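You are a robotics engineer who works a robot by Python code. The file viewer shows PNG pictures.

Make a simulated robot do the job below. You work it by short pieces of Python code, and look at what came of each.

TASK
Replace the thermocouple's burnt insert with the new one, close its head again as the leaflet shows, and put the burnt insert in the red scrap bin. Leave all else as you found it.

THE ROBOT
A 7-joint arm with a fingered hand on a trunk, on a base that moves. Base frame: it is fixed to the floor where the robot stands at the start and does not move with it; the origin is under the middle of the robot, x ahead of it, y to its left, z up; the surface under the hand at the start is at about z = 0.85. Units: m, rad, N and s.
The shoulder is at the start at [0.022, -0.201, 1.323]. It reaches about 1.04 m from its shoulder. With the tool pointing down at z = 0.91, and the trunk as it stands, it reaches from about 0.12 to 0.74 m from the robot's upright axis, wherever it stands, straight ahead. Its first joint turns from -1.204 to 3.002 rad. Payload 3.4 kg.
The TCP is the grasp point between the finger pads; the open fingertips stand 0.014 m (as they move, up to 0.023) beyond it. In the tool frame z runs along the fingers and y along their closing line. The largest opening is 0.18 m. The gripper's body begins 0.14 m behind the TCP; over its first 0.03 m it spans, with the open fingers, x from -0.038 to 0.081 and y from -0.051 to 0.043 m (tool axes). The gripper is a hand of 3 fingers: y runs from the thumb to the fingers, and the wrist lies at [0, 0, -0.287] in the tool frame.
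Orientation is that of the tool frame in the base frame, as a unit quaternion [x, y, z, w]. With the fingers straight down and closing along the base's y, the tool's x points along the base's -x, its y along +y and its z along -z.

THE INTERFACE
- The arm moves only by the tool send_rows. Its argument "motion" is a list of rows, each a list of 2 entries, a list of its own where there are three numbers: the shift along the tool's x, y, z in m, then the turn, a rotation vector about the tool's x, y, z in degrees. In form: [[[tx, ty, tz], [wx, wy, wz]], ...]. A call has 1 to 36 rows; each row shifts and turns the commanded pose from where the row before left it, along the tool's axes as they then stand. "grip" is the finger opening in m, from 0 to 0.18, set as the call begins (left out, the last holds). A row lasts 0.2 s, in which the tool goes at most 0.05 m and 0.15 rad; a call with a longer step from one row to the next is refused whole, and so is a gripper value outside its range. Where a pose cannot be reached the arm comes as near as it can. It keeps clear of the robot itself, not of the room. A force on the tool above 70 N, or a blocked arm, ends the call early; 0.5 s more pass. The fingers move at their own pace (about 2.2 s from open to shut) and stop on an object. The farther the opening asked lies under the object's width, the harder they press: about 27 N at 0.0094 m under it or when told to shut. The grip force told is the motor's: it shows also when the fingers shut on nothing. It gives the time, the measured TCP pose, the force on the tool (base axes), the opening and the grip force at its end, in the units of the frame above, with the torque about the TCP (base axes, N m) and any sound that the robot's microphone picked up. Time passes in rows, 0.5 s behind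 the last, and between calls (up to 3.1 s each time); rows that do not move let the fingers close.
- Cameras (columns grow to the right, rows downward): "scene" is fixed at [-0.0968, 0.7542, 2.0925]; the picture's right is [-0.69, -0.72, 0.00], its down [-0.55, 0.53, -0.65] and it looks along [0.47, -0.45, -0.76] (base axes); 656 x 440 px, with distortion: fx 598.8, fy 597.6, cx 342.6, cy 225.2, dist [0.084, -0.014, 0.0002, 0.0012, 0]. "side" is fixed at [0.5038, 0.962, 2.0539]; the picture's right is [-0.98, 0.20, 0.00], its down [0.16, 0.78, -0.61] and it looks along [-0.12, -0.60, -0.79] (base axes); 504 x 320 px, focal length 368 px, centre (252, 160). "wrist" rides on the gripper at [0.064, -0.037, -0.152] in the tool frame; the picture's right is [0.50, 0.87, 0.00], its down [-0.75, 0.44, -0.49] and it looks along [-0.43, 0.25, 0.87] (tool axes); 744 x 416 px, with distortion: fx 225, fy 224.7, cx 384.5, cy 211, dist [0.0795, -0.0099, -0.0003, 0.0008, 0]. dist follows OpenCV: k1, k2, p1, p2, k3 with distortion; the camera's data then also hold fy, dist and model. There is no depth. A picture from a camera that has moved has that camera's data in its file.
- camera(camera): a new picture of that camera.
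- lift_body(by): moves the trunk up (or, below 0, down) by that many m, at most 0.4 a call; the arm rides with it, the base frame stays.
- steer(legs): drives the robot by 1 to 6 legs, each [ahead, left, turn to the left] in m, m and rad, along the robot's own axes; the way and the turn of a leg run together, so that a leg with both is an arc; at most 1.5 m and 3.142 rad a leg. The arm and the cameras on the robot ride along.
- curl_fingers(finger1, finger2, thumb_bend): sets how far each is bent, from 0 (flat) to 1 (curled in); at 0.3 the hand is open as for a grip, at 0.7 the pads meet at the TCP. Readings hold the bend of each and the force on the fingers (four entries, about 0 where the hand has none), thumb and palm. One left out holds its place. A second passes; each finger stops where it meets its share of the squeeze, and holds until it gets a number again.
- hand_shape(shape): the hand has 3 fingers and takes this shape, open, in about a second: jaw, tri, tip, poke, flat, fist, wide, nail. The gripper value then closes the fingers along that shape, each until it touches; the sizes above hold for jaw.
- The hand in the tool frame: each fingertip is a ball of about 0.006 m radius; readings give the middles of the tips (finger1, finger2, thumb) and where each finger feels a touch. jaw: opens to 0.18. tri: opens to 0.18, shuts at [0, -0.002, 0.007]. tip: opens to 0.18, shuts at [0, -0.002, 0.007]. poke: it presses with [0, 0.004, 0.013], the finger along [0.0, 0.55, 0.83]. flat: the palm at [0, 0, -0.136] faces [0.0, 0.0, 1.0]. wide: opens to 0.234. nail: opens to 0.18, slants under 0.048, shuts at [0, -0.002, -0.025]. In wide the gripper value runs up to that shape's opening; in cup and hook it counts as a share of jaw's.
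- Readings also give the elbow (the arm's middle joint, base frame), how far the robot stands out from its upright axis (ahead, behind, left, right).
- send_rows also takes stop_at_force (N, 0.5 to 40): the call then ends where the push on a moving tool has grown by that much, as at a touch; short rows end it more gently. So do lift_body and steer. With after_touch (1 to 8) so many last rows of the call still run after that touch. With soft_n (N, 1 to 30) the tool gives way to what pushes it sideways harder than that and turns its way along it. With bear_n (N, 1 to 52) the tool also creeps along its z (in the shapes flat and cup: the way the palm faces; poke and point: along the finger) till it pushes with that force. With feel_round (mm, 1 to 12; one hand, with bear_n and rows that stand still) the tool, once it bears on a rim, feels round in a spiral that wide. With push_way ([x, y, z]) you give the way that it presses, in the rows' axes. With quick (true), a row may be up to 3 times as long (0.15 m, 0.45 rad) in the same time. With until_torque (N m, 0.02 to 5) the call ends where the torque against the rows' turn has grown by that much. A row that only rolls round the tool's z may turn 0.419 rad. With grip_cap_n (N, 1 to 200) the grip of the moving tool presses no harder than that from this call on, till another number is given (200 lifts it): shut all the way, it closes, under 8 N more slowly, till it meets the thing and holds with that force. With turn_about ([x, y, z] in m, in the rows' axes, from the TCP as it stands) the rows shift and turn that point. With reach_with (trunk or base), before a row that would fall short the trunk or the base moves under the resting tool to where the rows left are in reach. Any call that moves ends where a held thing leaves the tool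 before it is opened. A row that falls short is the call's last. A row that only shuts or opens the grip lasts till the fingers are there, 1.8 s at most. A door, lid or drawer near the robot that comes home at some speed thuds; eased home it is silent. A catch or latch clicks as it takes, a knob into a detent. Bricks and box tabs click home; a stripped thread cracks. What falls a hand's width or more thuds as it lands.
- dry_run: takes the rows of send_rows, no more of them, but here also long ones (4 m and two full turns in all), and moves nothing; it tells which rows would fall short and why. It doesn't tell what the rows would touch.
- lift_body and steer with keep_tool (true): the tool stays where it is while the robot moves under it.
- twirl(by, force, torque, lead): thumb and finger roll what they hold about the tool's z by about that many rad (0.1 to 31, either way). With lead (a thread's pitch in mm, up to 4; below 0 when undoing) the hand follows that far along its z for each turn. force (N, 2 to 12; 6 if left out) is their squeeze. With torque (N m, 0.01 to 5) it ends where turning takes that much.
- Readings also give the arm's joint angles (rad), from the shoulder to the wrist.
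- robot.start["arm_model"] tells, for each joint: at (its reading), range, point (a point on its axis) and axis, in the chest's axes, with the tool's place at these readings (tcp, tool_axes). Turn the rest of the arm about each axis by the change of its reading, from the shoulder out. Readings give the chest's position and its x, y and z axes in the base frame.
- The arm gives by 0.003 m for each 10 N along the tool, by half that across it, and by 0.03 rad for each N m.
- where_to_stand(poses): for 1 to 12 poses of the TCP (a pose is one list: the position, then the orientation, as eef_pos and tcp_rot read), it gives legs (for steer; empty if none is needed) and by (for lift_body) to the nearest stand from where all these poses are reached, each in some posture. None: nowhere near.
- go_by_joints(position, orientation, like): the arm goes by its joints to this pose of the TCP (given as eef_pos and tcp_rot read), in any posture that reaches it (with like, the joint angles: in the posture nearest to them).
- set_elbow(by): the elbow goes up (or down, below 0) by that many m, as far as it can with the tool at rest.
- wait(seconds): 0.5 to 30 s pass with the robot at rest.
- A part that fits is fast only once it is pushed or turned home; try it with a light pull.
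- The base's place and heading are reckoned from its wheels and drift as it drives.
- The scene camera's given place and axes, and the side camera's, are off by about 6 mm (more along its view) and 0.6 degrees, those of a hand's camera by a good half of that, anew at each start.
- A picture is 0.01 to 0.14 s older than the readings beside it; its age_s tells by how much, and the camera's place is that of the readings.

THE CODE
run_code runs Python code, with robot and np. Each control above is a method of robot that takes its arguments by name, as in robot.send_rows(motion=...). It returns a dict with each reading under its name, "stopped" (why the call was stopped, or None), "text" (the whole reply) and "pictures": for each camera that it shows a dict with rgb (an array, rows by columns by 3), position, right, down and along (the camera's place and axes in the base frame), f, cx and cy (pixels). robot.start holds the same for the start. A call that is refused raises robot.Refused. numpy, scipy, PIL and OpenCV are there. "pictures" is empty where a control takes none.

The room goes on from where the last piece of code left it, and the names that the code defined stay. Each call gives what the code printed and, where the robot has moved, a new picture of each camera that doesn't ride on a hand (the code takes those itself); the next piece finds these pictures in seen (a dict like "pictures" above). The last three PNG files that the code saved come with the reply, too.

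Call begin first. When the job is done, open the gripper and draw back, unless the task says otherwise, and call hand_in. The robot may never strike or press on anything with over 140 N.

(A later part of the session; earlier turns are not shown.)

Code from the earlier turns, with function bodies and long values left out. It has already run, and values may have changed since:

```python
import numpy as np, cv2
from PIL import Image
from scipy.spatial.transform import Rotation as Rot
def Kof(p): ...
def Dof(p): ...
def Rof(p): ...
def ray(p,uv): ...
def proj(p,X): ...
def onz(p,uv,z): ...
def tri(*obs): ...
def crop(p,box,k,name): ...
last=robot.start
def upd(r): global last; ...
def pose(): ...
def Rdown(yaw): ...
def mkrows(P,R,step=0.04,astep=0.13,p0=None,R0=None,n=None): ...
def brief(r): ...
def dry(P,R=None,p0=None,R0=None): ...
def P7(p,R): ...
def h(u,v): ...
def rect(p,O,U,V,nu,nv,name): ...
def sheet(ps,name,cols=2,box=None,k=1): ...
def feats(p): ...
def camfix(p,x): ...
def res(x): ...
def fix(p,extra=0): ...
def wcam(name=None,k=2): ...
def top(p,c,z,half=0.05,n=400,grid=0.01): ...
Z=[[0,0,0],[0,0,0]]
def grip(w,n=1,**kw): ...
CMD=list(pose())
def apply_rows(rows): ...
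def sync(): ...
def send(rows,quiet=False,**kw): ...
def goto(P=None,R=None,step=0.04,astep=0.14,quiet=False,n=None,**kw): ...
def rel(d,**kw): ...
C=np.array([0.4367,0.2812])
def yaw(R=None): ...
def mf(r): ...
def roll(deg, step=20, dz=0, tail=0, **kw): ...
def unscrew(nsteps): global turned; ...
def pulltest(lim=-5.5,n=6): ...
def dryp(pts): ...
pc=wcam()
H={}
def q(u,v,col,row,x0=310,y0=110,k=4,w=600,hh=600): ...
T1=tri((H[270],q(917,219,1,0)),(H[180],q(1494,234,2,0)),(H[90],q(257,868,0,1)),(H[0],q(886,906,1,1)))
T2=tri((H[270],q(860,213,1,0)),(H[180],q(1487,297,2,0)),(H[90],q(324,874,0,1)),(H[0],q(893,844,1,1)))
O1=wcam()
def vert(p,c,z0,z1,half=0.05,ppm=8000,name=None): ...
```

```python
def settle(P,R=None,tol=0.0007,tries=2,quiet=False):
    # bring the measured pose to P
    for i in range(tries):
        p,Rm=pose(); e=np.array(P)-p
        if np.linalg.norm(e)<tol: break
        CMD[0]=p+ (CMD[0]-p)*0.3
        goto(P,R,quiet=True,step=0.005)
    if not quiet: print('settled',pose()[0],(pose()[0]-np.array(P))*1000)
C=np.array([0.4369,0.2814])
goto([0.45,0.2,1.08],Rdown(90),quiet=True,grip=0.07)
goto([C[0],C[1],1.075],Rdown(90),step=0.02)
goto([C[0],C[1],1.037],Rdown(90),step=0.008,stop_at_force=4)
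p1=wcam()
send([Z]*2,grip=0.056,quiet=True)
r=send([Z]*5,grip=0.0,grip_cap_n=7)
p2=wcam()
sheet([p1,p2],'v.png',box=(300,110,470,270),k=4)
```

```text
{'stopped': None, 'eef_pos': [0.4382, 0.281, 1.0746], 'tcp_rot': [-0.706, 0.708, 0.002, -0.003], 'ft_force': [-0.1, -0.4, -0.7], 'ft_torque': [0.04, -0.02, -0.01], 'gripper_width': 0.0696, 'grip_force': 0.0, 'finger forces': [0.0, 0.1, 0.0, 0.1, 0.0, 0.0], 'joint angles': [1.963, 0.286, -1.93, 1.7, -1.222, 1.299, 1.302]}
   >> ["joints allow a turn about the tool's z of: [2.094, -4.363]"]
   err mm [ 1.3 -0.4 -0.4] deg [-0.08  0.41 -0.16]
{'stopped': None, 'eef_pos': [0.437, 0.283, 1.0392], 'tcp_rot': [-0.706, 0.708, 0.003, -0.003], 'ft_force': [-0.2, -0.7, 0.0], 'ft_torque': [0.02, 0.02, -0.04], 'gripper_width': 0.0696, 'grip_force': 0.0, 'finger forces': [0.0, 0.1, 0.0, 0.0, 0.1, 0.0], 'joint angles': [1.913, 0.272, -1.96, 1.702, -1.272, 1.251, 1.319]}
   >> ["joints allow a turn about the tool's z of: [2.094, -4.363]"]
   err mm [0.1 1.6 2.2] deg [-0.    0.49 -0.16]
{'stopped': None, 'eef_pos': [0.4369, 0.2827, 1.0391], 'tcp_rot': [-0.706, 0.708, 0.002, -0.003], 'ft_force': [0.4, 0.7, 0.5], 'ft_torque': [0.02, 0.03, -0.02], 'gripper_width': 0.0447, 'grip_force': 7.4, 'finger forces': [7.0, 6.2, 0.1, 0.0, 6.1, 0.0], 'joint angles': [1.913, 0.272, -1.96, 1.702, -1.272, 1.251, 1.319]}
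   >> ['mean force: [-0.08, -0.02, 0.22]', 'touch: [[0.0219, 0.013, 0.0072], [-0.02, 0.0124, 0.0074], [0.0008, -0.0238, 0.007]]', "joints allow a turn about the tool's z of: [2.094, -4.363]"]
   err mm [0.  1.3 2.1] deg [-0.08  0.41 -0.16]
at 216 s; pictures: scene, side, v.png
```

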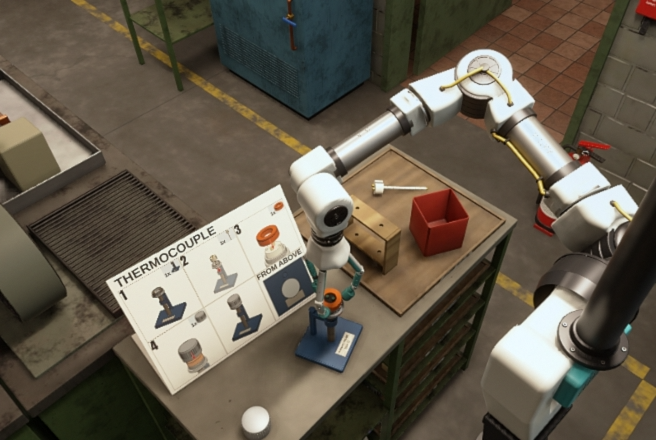

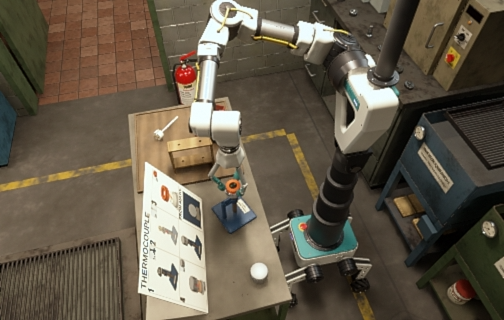

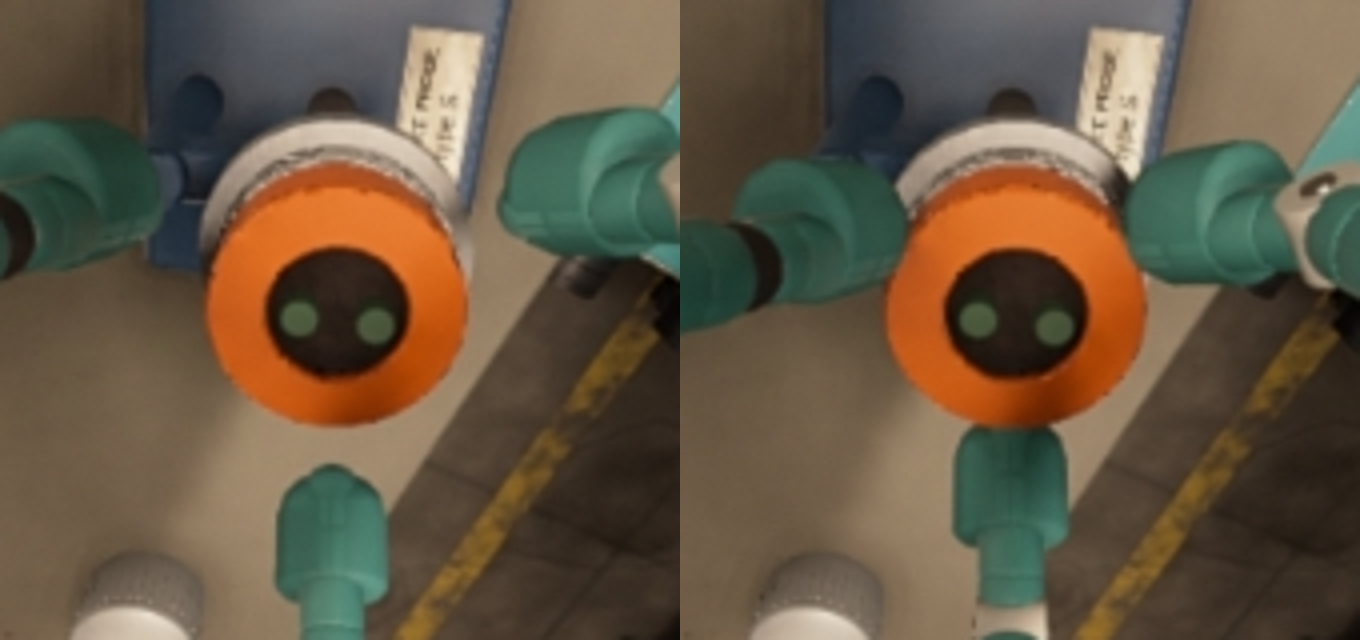

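```python
RING_GRIP=pose()[0].copy()
r=rel([0,0,0.02],step=0.002,stop_at_force=4)
if not r['stopped']: r=rel([0,0,0.04],step=0.01)
p3=wcam(); S1=robot.camera(camera='scene')['pictures']['scene']
sheet([p2,p3],'v.png',box=(300,90,470,270),k=4);sheet([S1],'s.png',cols=1,box=(280,250,380,380),k=6)
```

```text
resync [ 0.0008  0.0008 -0.0175] [-0.0014  0.0071 -0.0028]
{'stopped': "stopped in row 3: the force on the tool changed by as much as was asked; the commanded pose now lies on the row's line, as far along as the tool got", 'eef_pos': [0.4377, 0.2822, 1.0395], 'tcp_rot': [-0.706, 0.708, 0.002, -0.003], 'ft_force': [0.2, -0.3, -0.1], 'ft_torque': [-0.01, 0.02, 0.02], 'gripper_width': 0.0444, 'grip_force': 6.9, 'finger forces': [6.8, 6.3, 0.0, 0.0, 6.2, 0.1], 'joint angles': [1.913, 0.272, -1.958, 1.702, -1.272, 1.253, 1.321]}
   >> ['touch: [[0.0226, 0.0133, 0.0072], [-0.0199, 0.0116, 0.0073], [0.0013, -0.0237, 0.007]]', "joints allow a turn about the tool's z of: [2.094, -4.363]", 'heard: pop', "stopped in row 3: the force on the tool changed by as much as was asked; the commanded pose now lies on the row's line, as far along as the tool got"]
   err mm [  0.8   0.8 -17.5] deg [-0.08  0.41 -0.16]
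at 217 s; pictures: scene, side, v.png, s.png
```

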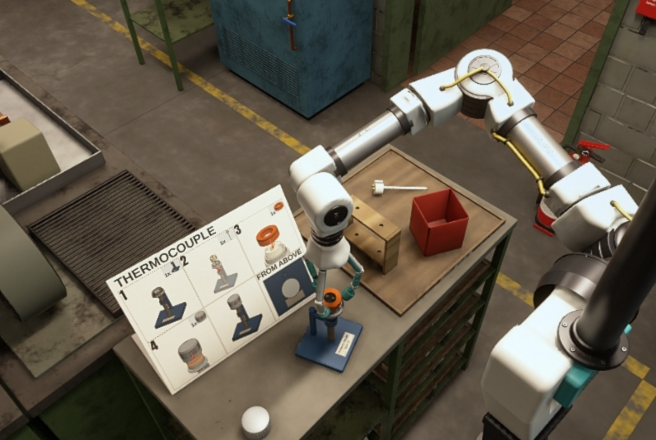

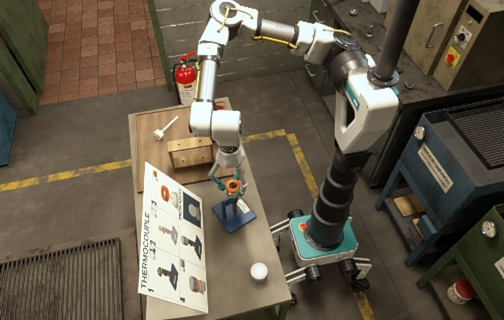

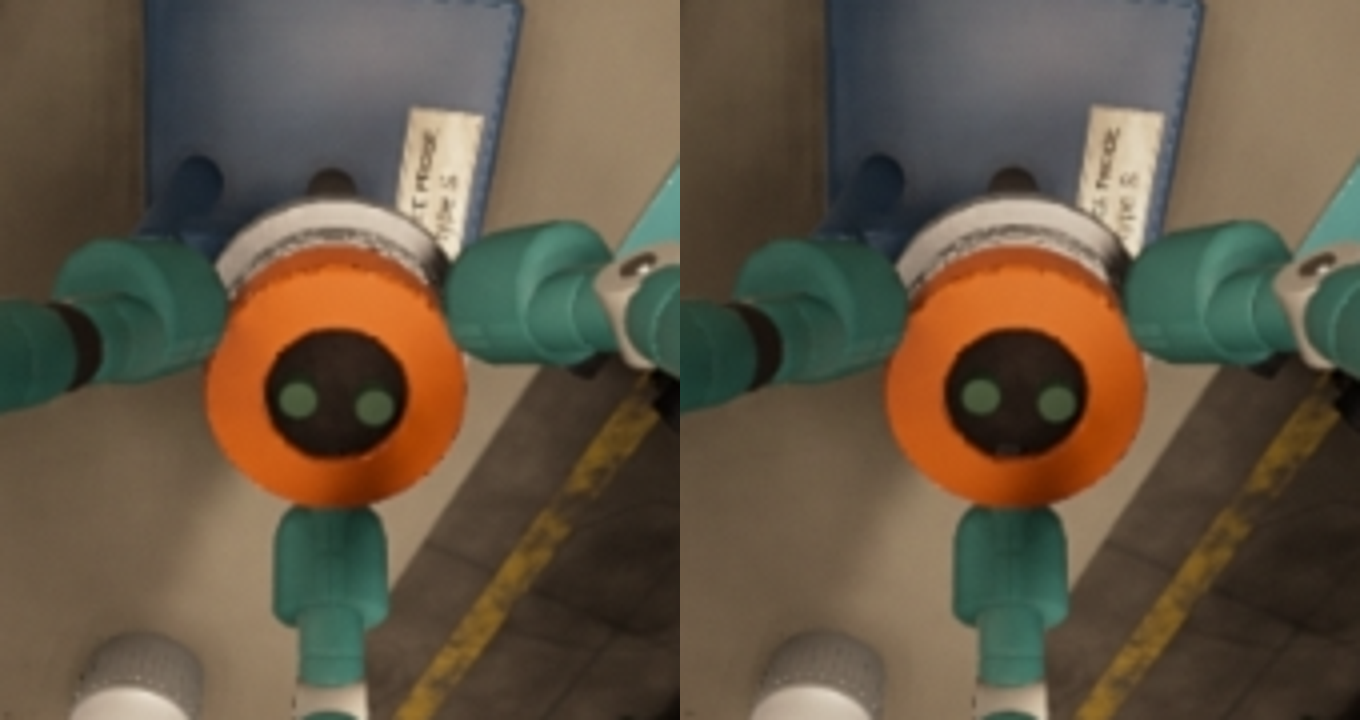

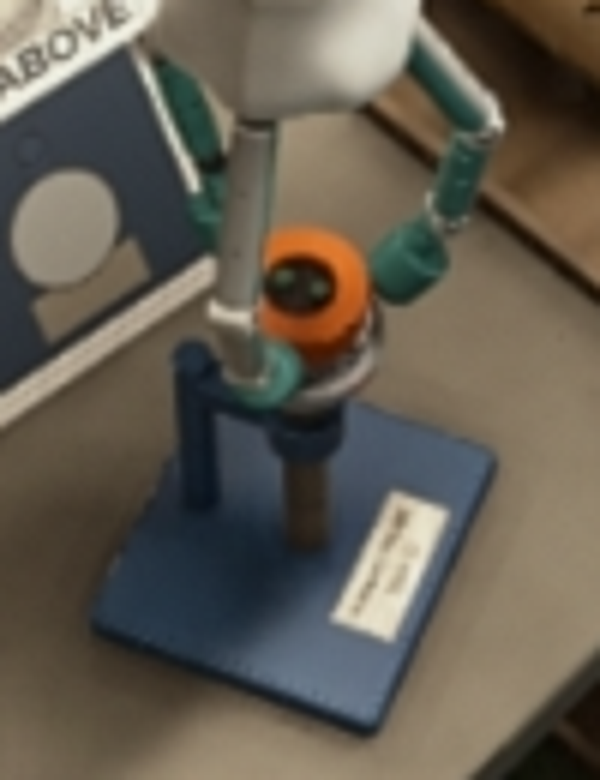

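```python
r=rel([0,0,0.02],step=0.002,stop_at_force=5)
if not r['stopped']: r=rel([0,0,0.04],step=0.01)
p3=wcam(); S1=robot.camera(camera='scene')['pictures']['scene']
sheet([p2,p3],'v.png',box=(300,90,470,270),k=4);sheet([S1],'s.png',cols=1,box=(280,250,380,380),k=6)
```

```text
{'stopped': None, 'eef_pos': [0.436, 0.2817, 1.0575], 'tcp_rot': [-0.706, 0.708, 0.003, -0.002], 'ft_force': [0.2, -0.2, 0.4], 'ft_torque': [-0.01, -0.01, -0.02], 'gripper_width': 0.0445, 'grip_force': 6.5, 'finger forces': [6.9, 6.3, 0.1, 0.0, 6.3, 0.0], 'joint angles': [1.936, 0.283, -1.939, 1.703, -1.25, 1.279, 1.312]}
   >> ['touch: [[0.0218, 0.0128, 0.0067], [-0.0198, 0.0117, 0.0069], [0.0008, -0.0237, 0.0072]]', "joints allow a turn about the tool's z of: [2.094, -4.363]"]
   err mm [-1.7 -0.5 -2. ] deg [ 0.16 -0.   -0.  ]
{'stopped': None, 'eef_pos': [0.4374, 0.2838, 1.0972], 'tcp_rot': [-0.706, 0.708, 0.003, -0.002], 'ft_force': [0.0, -0.6, 0.6], 'ft_torque': [-0.01, -0.01, 0.0], 'gripper_width': 0.0444, 'grip_force': 6.8, 'finger forces': [6.9, 6.3, 0.0, 0.0, 6.3, 0.0], 'joint angles': [1.983, 0.291, -1.897, 1.691, -1.199, 1.34, 1.295]}
   >> ['touch: [[0.0224, 0.013, 0.0066], [-0.0201, 0.0124, 0.0073], [0.0015, -0.0236, 0.0067]]', "joints allow a turn about the tool's z of: [2.094, -4.363]"]
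   err mm [-0.3  1.6 -2.3] deg [ 0.16 -0.   -0.  ]
at 221 s; pictures: scene, side, v.png, s.png
```

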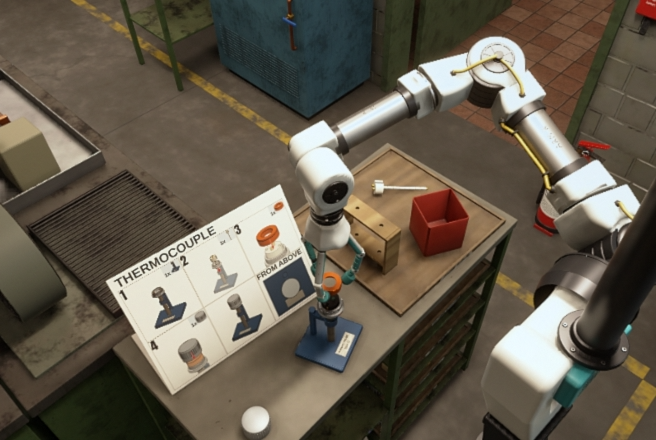

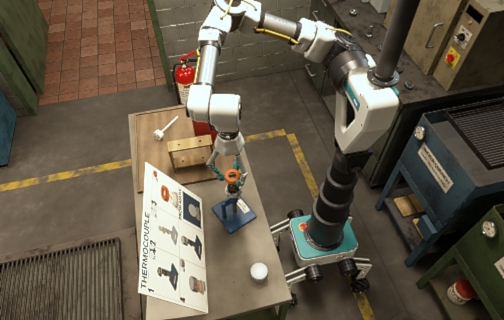

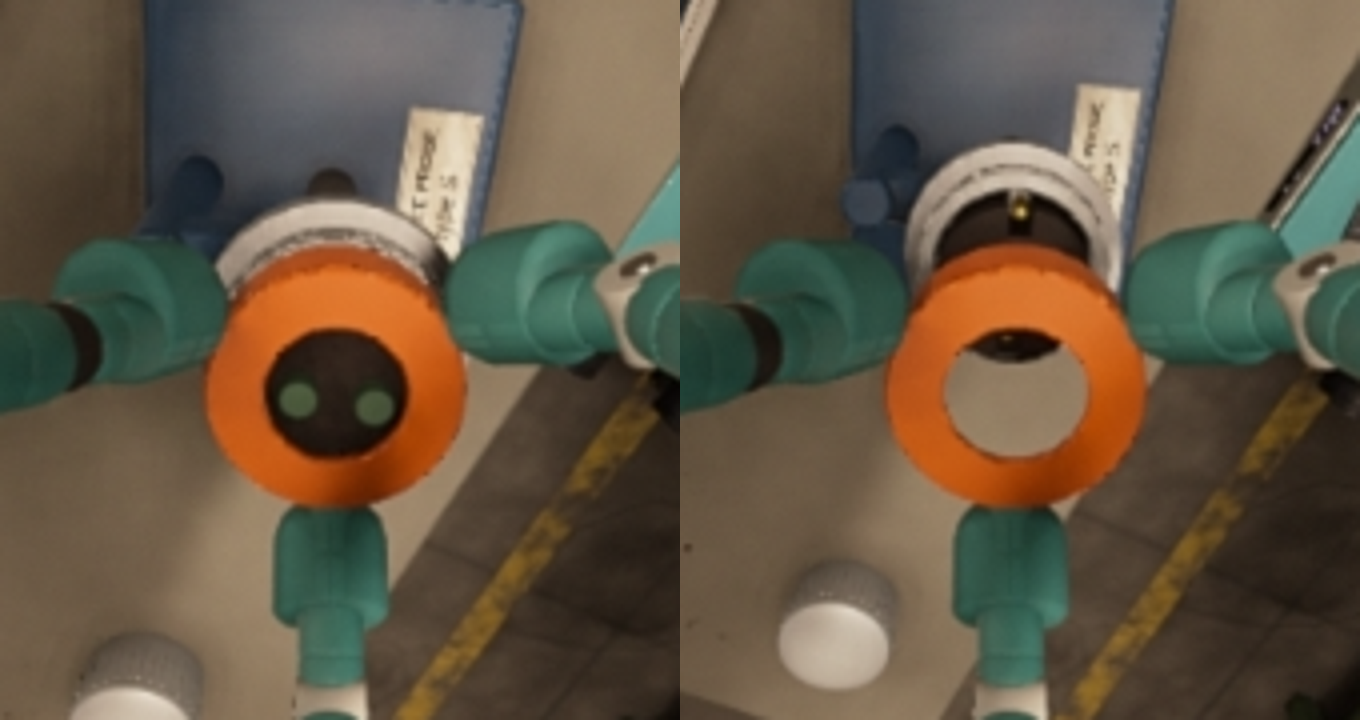

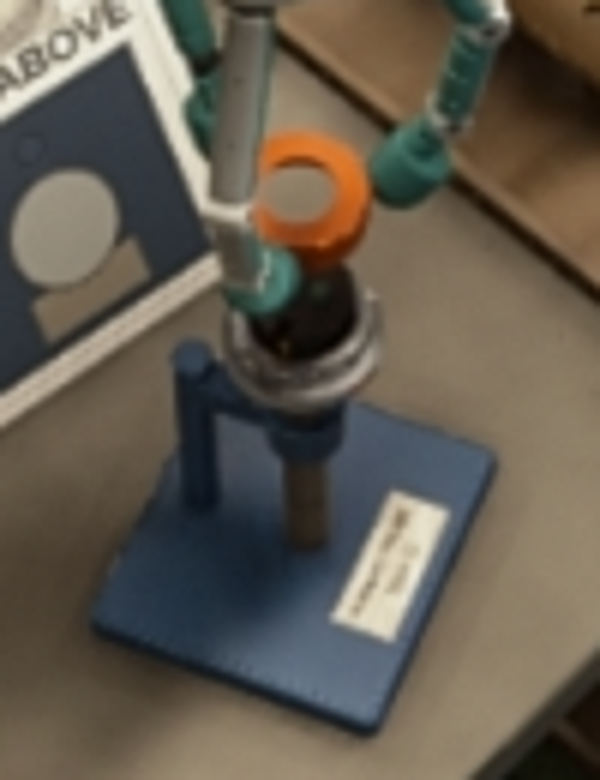

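```python
CMD[0]=CMD[0]+np.array([-0.001,0.0005,-0.002])
goto([0.475,0.445,1.10],Rdown(180),step=0.03,quiet=True)
goto([0.475,0.445,0.89],step=0.03)
r=goto([0.475,0.445,0.860],step=0.0015,stop_at_force=2.5)
p3=wcam('w1.png')
```

```text
{'stopped': None, 'eef_pos': [0.479, 0.4466, 0.8902], 'tcp_rot': [1.0, -0.002, 0.003, -0.002], 'ft_force': [0.5, -0.3, -0.6], 'ft_torque': [-0.03, -0.02, -0.03], 'gripper_width': 0.0453, 'grip_force': 7.2, 'finger forces': [7.1, 6.3, 0.1, 0.0, 6.3, 0.1], 'joint angles': [1.534, -0.162, -1.922, 1.096, -1.456, 1.239, -0.321]}
   >> ['touch: [[0.0221, 0.0121, 0.0067], [-0.0202, 0.0125, 0.0068], [0.0011, -0.0239, 0.007]]', "joints allow a turn about the tool's z of: [3.316, -2.618]"]
   err mm [4.  1.6 0.2] deg [ 0.23 -0.34 -0.23]
resync [-0.0002  0.0006  0.0072] [ 0.006 -0.008 -0.004]
{'stopped': "stopped in row 20: the force on the tool changed by as much as was asked; the commanded pose now lies on the row's line, as far along as the tool got", 'eef_pos': [0.4748, 0.4456, 0.8672], 'tcp_rot': [1.0, -0.002, 0.004, -0.003], 'ft_force': [0.2, -0.2, 1.4], 'ft_torque': [-0.02, 0.0, 0.03], 'gripper_width': 0.0458, 'grip_force': 7.2, 'finger forces': [6.9, 5.6, 0.0, 0.0, 6.1, 0.1], 'joint angles': [1.499, -0.171, -1.941, 1.075, -1.477, 1.213, -0.323]}
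   >> ['touch: [[0.0217, 0.013, 0.0074], [-0.0202, 0.0122, 0.0068], [0.0001, -0.0241, 0.0064]]', "joints allow a turn about the tool's z of: [3.316, -2.618]", "stopped in row 20: the force on the tool changed by as much as was asked; the commanded pose now lies on the row's line, as far along as the tool got"]
   err mm [-0.2  0.6  7.2] deg [ 0.34 -0.46 -0.23]
at 230 s; pictures: scene, side, w1.png
```

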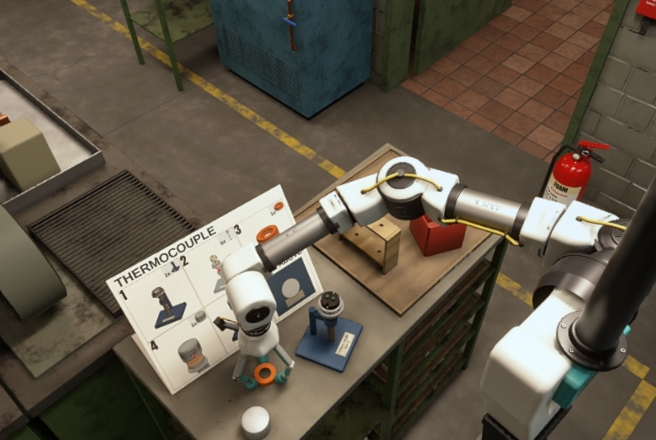

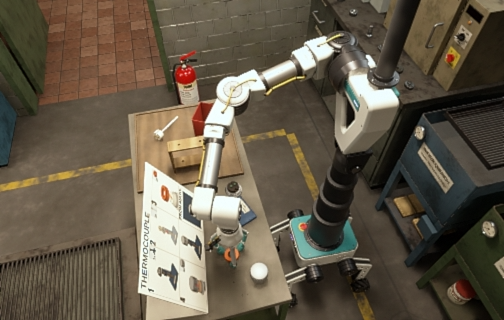

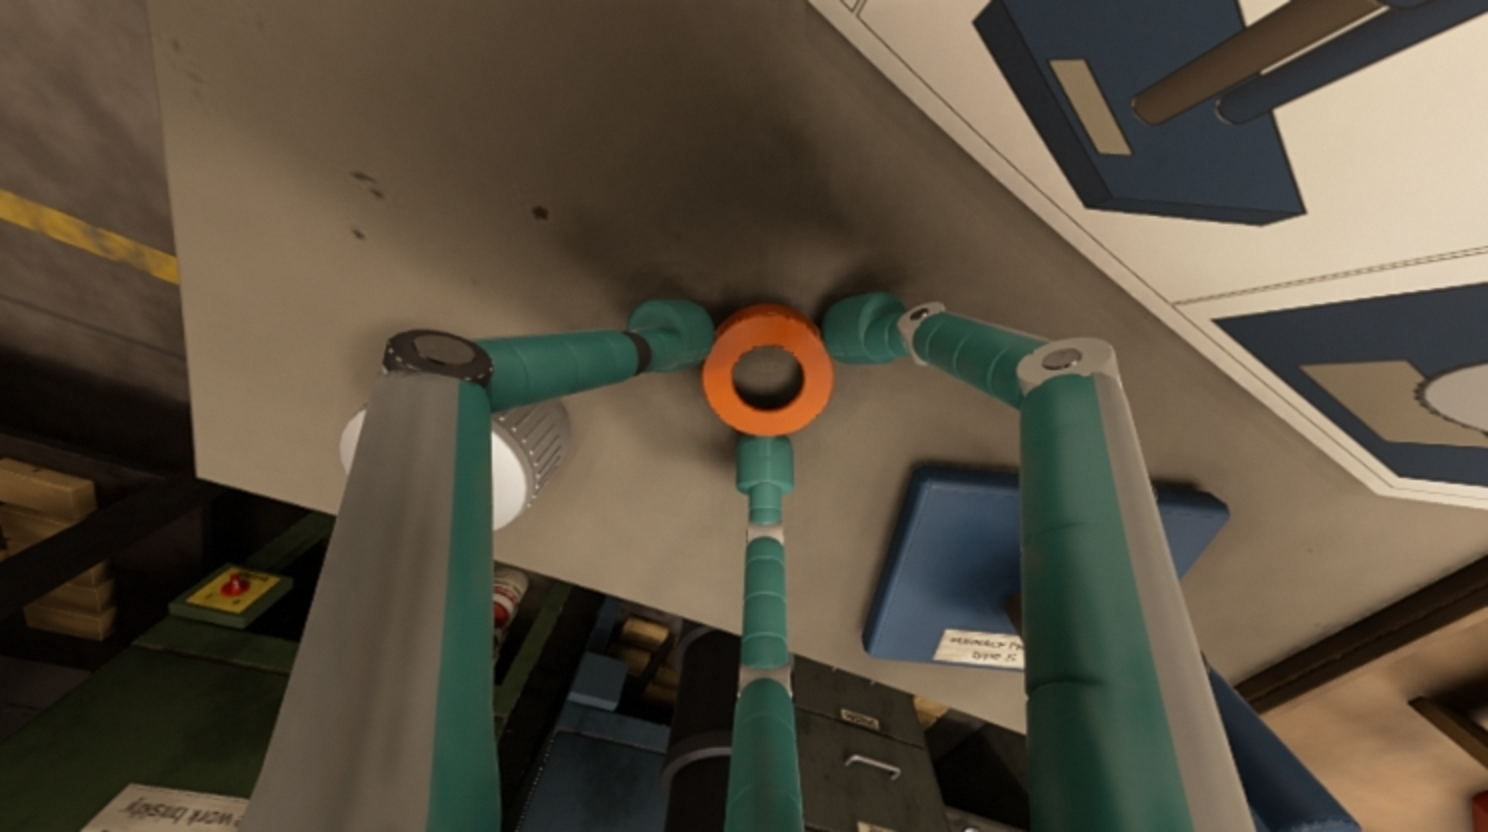

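```python
RING_PARK=(pose()[0].copy(),180)
send([Z]*3,grip=0.064)
goto([0.475,0.445,0.92],Rdown(180),step=0.02,quiet=True)
goto([0.475,0.445,1.09],quiet=True)
B={}
goto([C[0],C[1],1.09],Rdown(180),quiet=True,grip=0.09)
for yw in (180,270,90,0):
    goto([C[0],C[1],1.04],Rdown(yw),quiet=(yw!=0))
    B[yw]=wcam()
sheet(list(B.values()),'v.png',cols=2,box=(325,130,445,240),k=6)
sheet([top(p,C,1.033,half=0.035,n=400) for p in B.values()],'t.png',cols=4)
```

```text
{'stopped': None, 'eef_pos': [0.475, 0.4456, 0.8669], 'tcp_rot': [1.0, -0.002, 0.004, -0.003], 'ft_force': [-0.2, -0.4, 0.8], 'ft_torque': [-0.01, -0.01, 0.01], 'gripper_width': 0.0643, 'grip_force': 0.1, 'finger forces': [0.0, 0.1, 0.0, 0.0, 0.0, 0.0], 'joint angles': [1.499, -0.169, -1.941, 1.077, -1.477, 1.211, -0.323]}
   >> ['mean force: [-0.11, 0.33, 0.58]', "joints allow a turn about the tool's z of: [3.316, -2.618]"]
   err mm [ 0.2  0.  -0.3] deg [0. 0. 0.]
resync [0.0036 0.0009 0.0011] [-0.0099 -0.0033 -1.9146]
resync [0.004  0.0007 0.0023] [-0.008   0.004  -0.3438]
{'stopped': None, 'eef_pos': [0.4409, 0.2821, 1.0423], 'tcp_rot': [0.171, 0.985, -0.004, -0.002], 'ft_force': [-0.5, 0.6, -0.4], 'ft_torque': [0.0, 0.01, -0.02], 'gripper_width': 0.0894, 'grip_force': 0.1, 'finger forces': [0.0, 0.1, 0.1, 0.0, 0.0, 0.0], 'joint angles': [1.621, 0.321, -1.576, 1.686, -1.532, 1.585, -3.004]}
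   >> ['out of reach, approached as far as the arm can: row 1 (row 1: joint 7 at its end (1 is at the shoulder); short by 0.001 m and 0.122 rad)', "joints allow a turn about the tool's z of: [5.934, 0.0]"]
   err mm [4.  0.7 2.3] deg [ -0.46   0.23 -19.7 ]
at 243 s; pictures: scene, side, v.png, t.png
```

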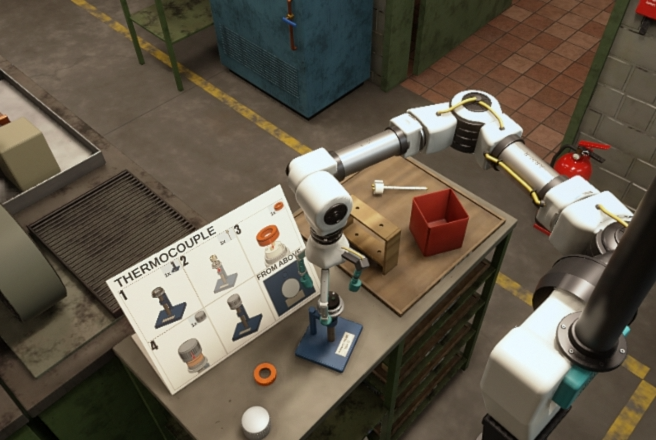

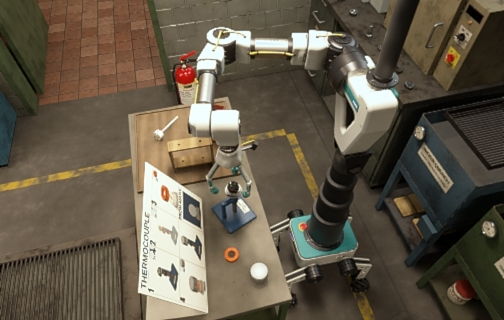

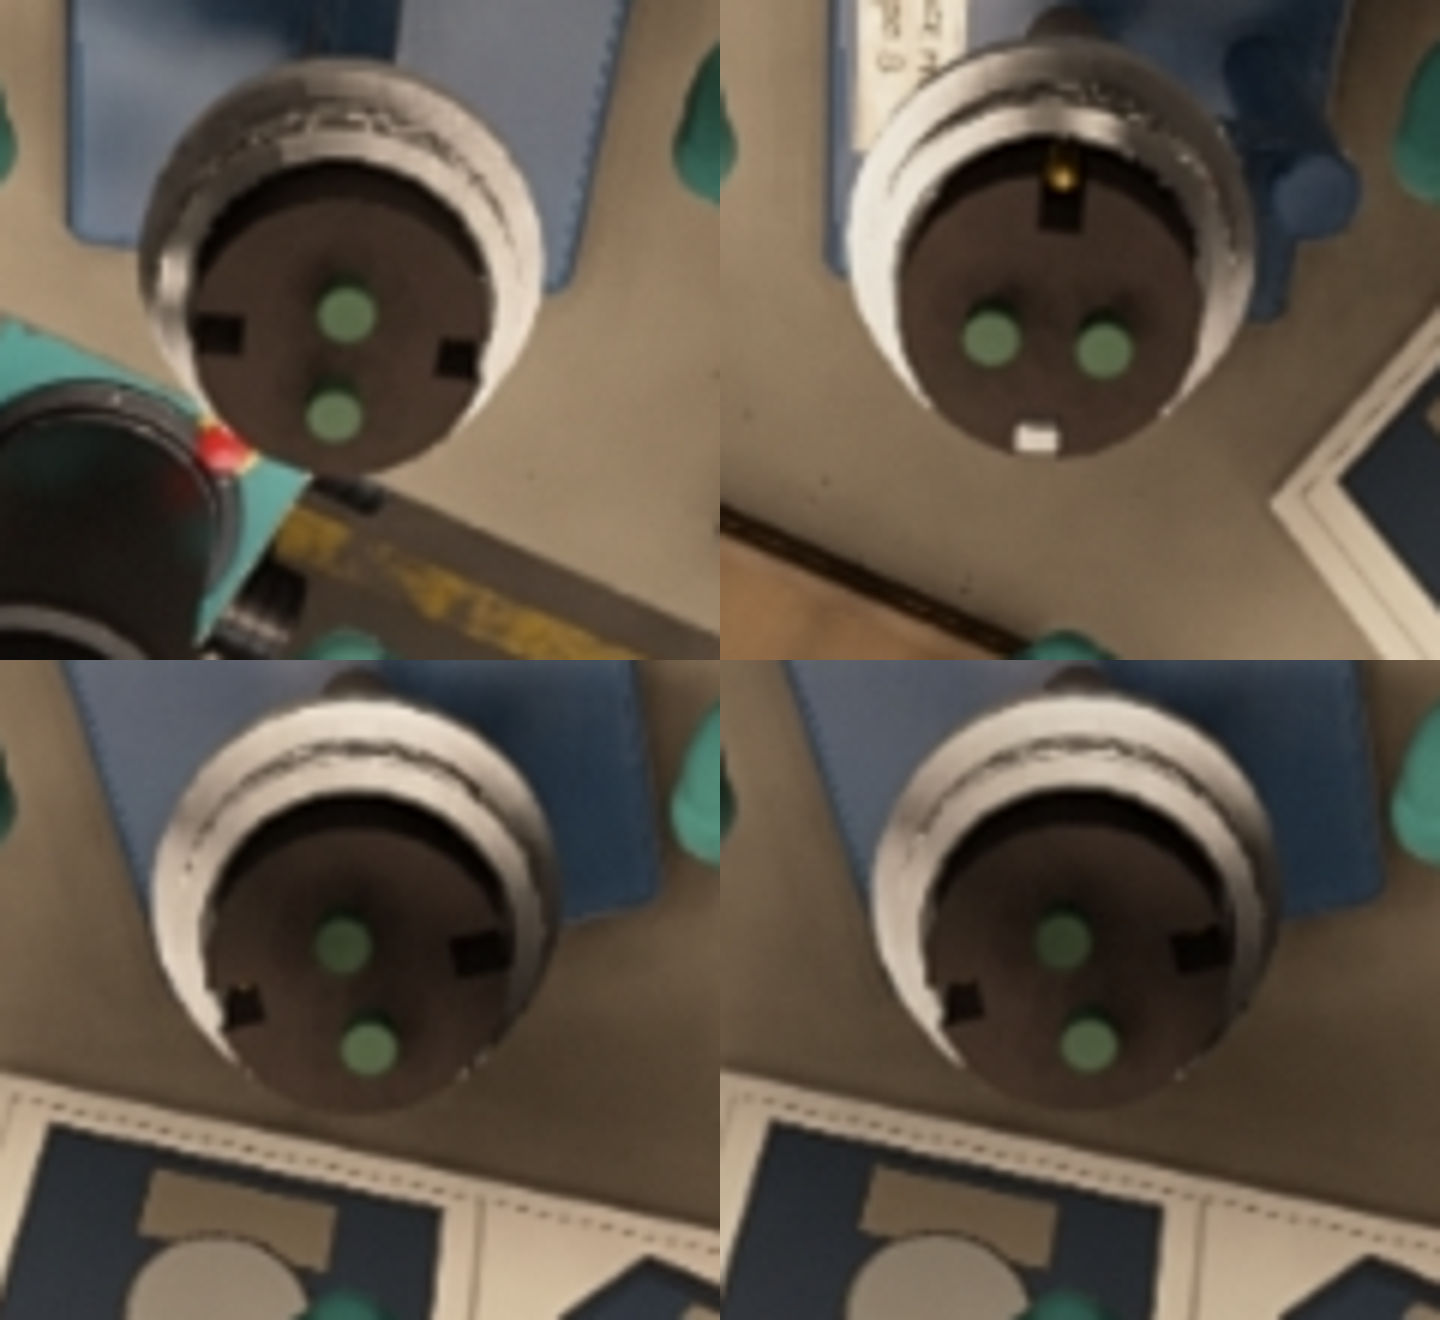

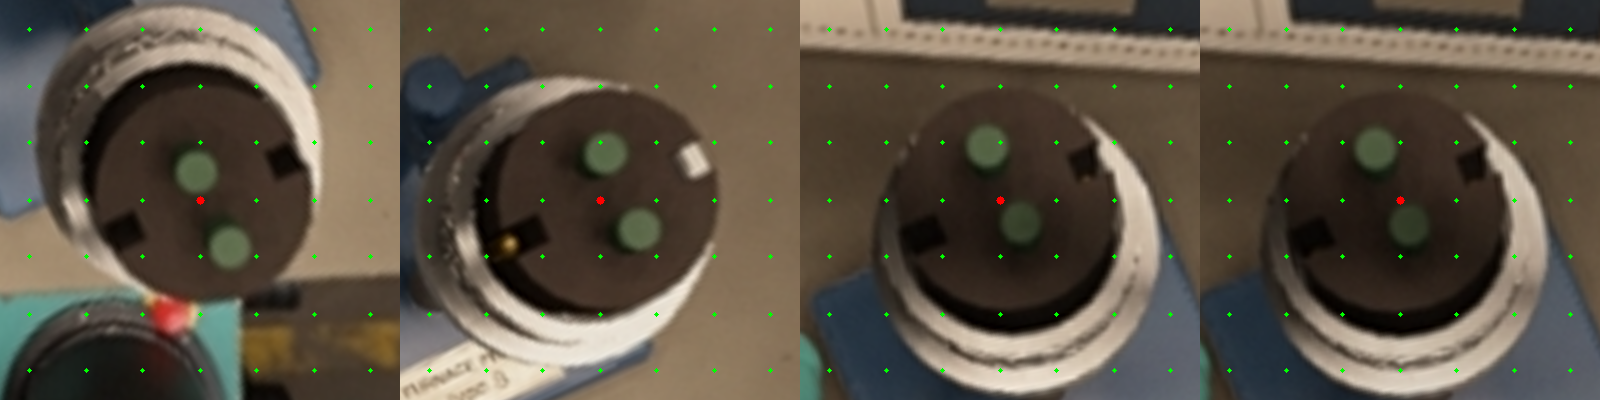

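```python
def curyaw():
    y=yaw()%360; j7=last['joint angles'][6]
    est=165-np.degrees(j7)
    return y+360*np.round((est-y)/360)
def gy(P,yw,**kw):
    if P is None: P=CMD[0].copy()
    y0=curyaw(); p0=CMD[0].copy(); n=int(np.ceil(abs(yw-y0)/150+1e-9)) or 1
    q_=kw.pop('quiet',False)
    for i in range(1,n+1):
        r=goto(p0+(np.array(P)-p0)*i/n,Rdown(y0+(yw-y0)*i/n),quiet=q_ or i<n,**kw)
        if r['stopped']: break
    return r
print(curyaw())
gy([C[0],C[1],1.05],114)
B[114]=wcam()
print(tri((B[180],q(346,314,0,0,325,130,6,720,660)),(B[270],q(1105,351,1,0,325,130,6,720,660)),(B[90],q(369,1049,0,1,325,130,6,720,660))))
print(tri((B[180],q(334,415,0,0,325,130,6,720,660)),(B[270],q(991,340,1,0,325,130,6,720,660)),(B[90],q(343,945,0,1,325,130,6,720,660))))
sheet([top(B[114],C,1.033,half=0.035,n=600)],'t.png',cols=1)
```

```text
340.30212355396804
{'stopped': None, 'eef_pos': [0.4367, 0.2818, 1.0494], 'tcp_rot': [0.839, -0.544, -0.002, -0.004], 'ft_force': [0.2, 0.4, 0.7], 'ft_torque': [-0.01, -0.03, 0.01], 'gripper_width': 0.0894, 'grip_force': 0.0, 'finger forces': [0.0, 0.0, 0.1, 0.0, 0.0, 0.1], 'joint angles': [1.649, 0.337, -1.616, 1.712, -1.51, 1.532, 0.955]}
   >> ["joints allow a turn about the tool's z of: [2.094, -3.84]"]
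   err mm [-0.2  0.4 -0.6] deg [ 0.51 -0.06  0.08]
(array([0.4438, 0.283 , 1.0387]), [0.0003, 0.0004, 0.0002])
(array([0.4309, 0.2772, 1.0385]), [0.0004, 0.0006, 0.0003])
at 250 s; pictures: scene, side, t.png
```

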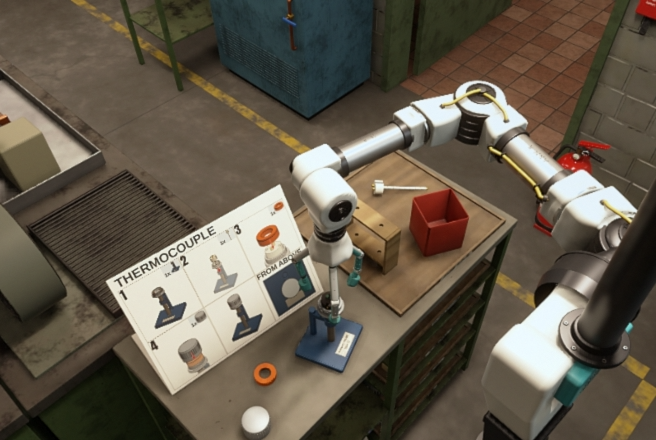

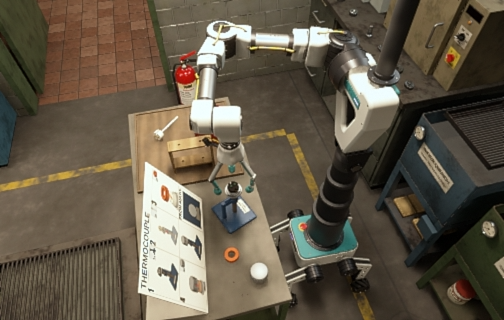

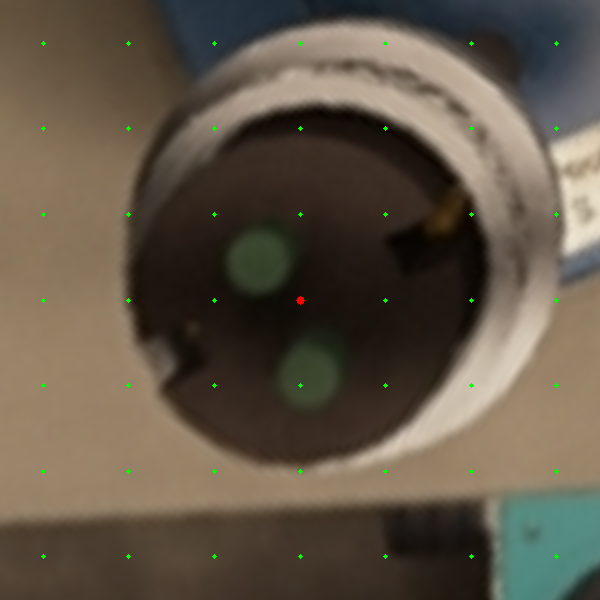

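```python
def level(yw=None,gain=0.8):
    p,Rm=pose(); yw=curyaw() if yw is None else yw
    CMD[1]=Rot.from_rotvec(gain*(Rm*CMD[1].inv()).as_rotvec())*CMD[1]
    return goto(CMD[0],Rdown(yw),quiet=True)
level(114)
send([Z]*2,grip=0.056,quiet=True)
goto([C[0],C[1],1.0365],step=0.004,stop_at_force=3)
r=send([Z]*3,grip=0.044)
p1=wcam()
r=send([Z]*5,grip=0.0,grip_cap_n=7)
p2=wcam()
sheet([p1,p2],'v.png',box=(300,110,470,270),k=4)
```

```text
{'stopped': None, 'eef_pos': [0.436, 0.2811, 1.0357], 'tcp_rot': [0.839, -0.545, 0.0, 0.002], 'ft_force': [0.0, -0.1, -0.7], 'ft_torque': [0.01, 0.02, -0.01], 'gripper_width': 0.0563, 'grip_force': 0.1, 'finger forces': [0.1, 0.1, 0.0, 0.0, 0.0, 0.0], 'joint angles': [1.635, 0.326, -1.632, 1.705, -1.527, 1.525, 0.958]}
   >> ["joints allow a turn about the tool's z of: [2.094, -3.84]"]
   err mm [-0.9 -0.3 -0.8] deg [-0.19  0.12 -0.01]
{'stopped': None, 'eef_pos': [0.4359, 0.2811, 1.0357], 'tcp_rot': [0.838, -0.545, 0.001, 0.001], 'ft_force': [-0.3, 0.3, -0.4], 'ft_torque': [0.02, -0.02, -0.01], 'gripper_width': 0.0452, 'grip_force': 0.0, 'finger forces': [0.0, 0.0, 0.0, 0.0, 0.0, 0.1], 'joint angles': [1.635, 0.326, -1.632, 1.707, -1.529, 1.525, 0.958]}
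   >> ['mean force: [-0.02, -0.14, -0.1]', "joints allow a turn about the tool's z of: [2.094, -3.84]"]
   err mm [-1.  -0.3 -0.8] deg [-0.16 -0.03 -0.08]
{'stopped': None, 'eef_pos': [0.4359, 0.2811, 1.0355], 'tcp_rot': [0.838, -0.545, 0.0, 0.002], 'ft_force': [0.0, -0.1, -0.6], 'ft_torque': [-0.02, 0.02, 0.0], 'gripper_width': 0.0369, 'grip_force': 6.8, 'finger forces': [6.0, 6.2, 0.0, 0.1, 6.0, 0.1], 'joint angles': [1.635, 0.326, -1.632, 1.707, -1.529, 1.524, 0.958]}
   >> ['mean force: [0.06, 0.15, 0.12]', 'touch: [[0.0161, 0.0083, 0.0076], [-0.0169, 0.0101, 0.007], [0.0005, -0.0194, 0.0065]]', "joints allow a turn about the tool's z of: [2.094, -3.84]"]
   err mm [-1.  -0.3 -1. ] deg [-0.19  0.12 -0.08]
at 256 s; pictures: scene, side, v.png
```

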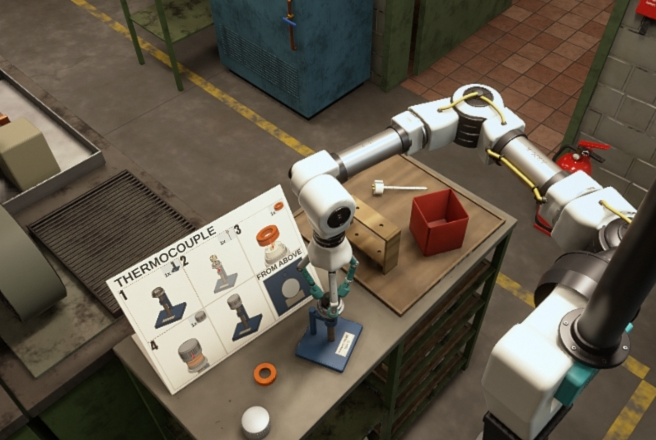

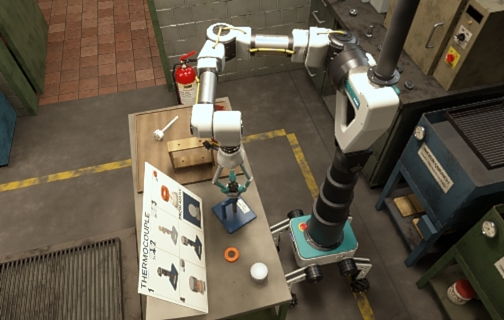

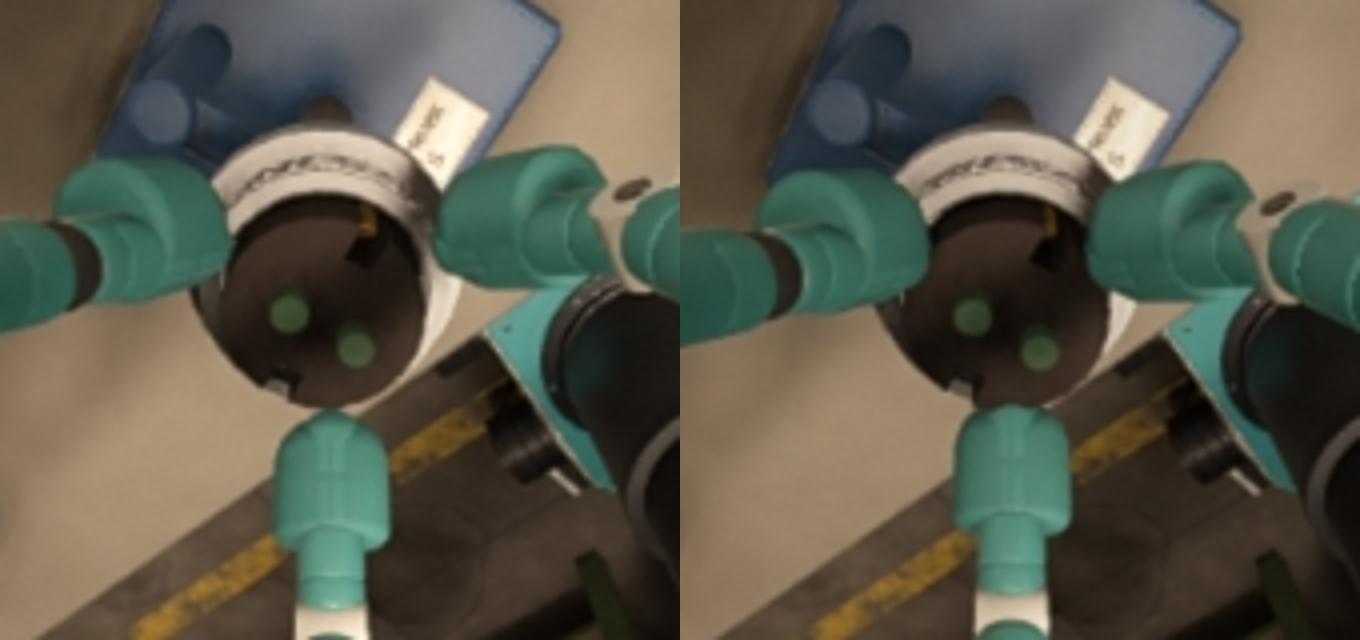

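```python
OLD_GRIP=pose(); OLDPIC=p2
send([Z]*2,grip=0.0,grip_cap_n=12,quiet=True)
r=rel([0,0,0.02],step=0.002,stop_at_force=9)
p3=wcam(); S1=robot.camera(camera='scene')['pictures']['scene']
sheet([p2,p3],'v.png',box=(300,90,470,270),k=4);sheet([S1],'s.png',cols=1,box=(280,250,380,380),k=6)
```

```text
{'stopped': None, 'eef_pos': [0.4363, 0.2802, 1.0568], 'tcp_rot': [0.839, -0.545, 0.001, 0.001], 'ft_force': [-0.1, -0.2, -0.1], 'ft_torque': [0.02, -0.04, -0.01], 'gripper_width': 0.036, 'grip_force': 12.2, 'finger forces': [10.6, 10.9, 0.0, 0.1, 10.4, 0.1], 'joint angles': [1.662, 0.326, -1.611, 1.703, -1.499, 1.552, 0.956]}
   >> ['touch: [[0.0162, 0.0092, 0.0063], [-0.017, 0.0102, 0.0063], [0.0, -0.0202, 0.0059]]', "joints allow a turn about the tool's z of: [2.094, -3.84]"]
   err mm [-0.6 -1.2  0.3] deg [-0.16 -0.03 -0.01]
at 259 s; pictures: scene, side, v.png, s.png
```

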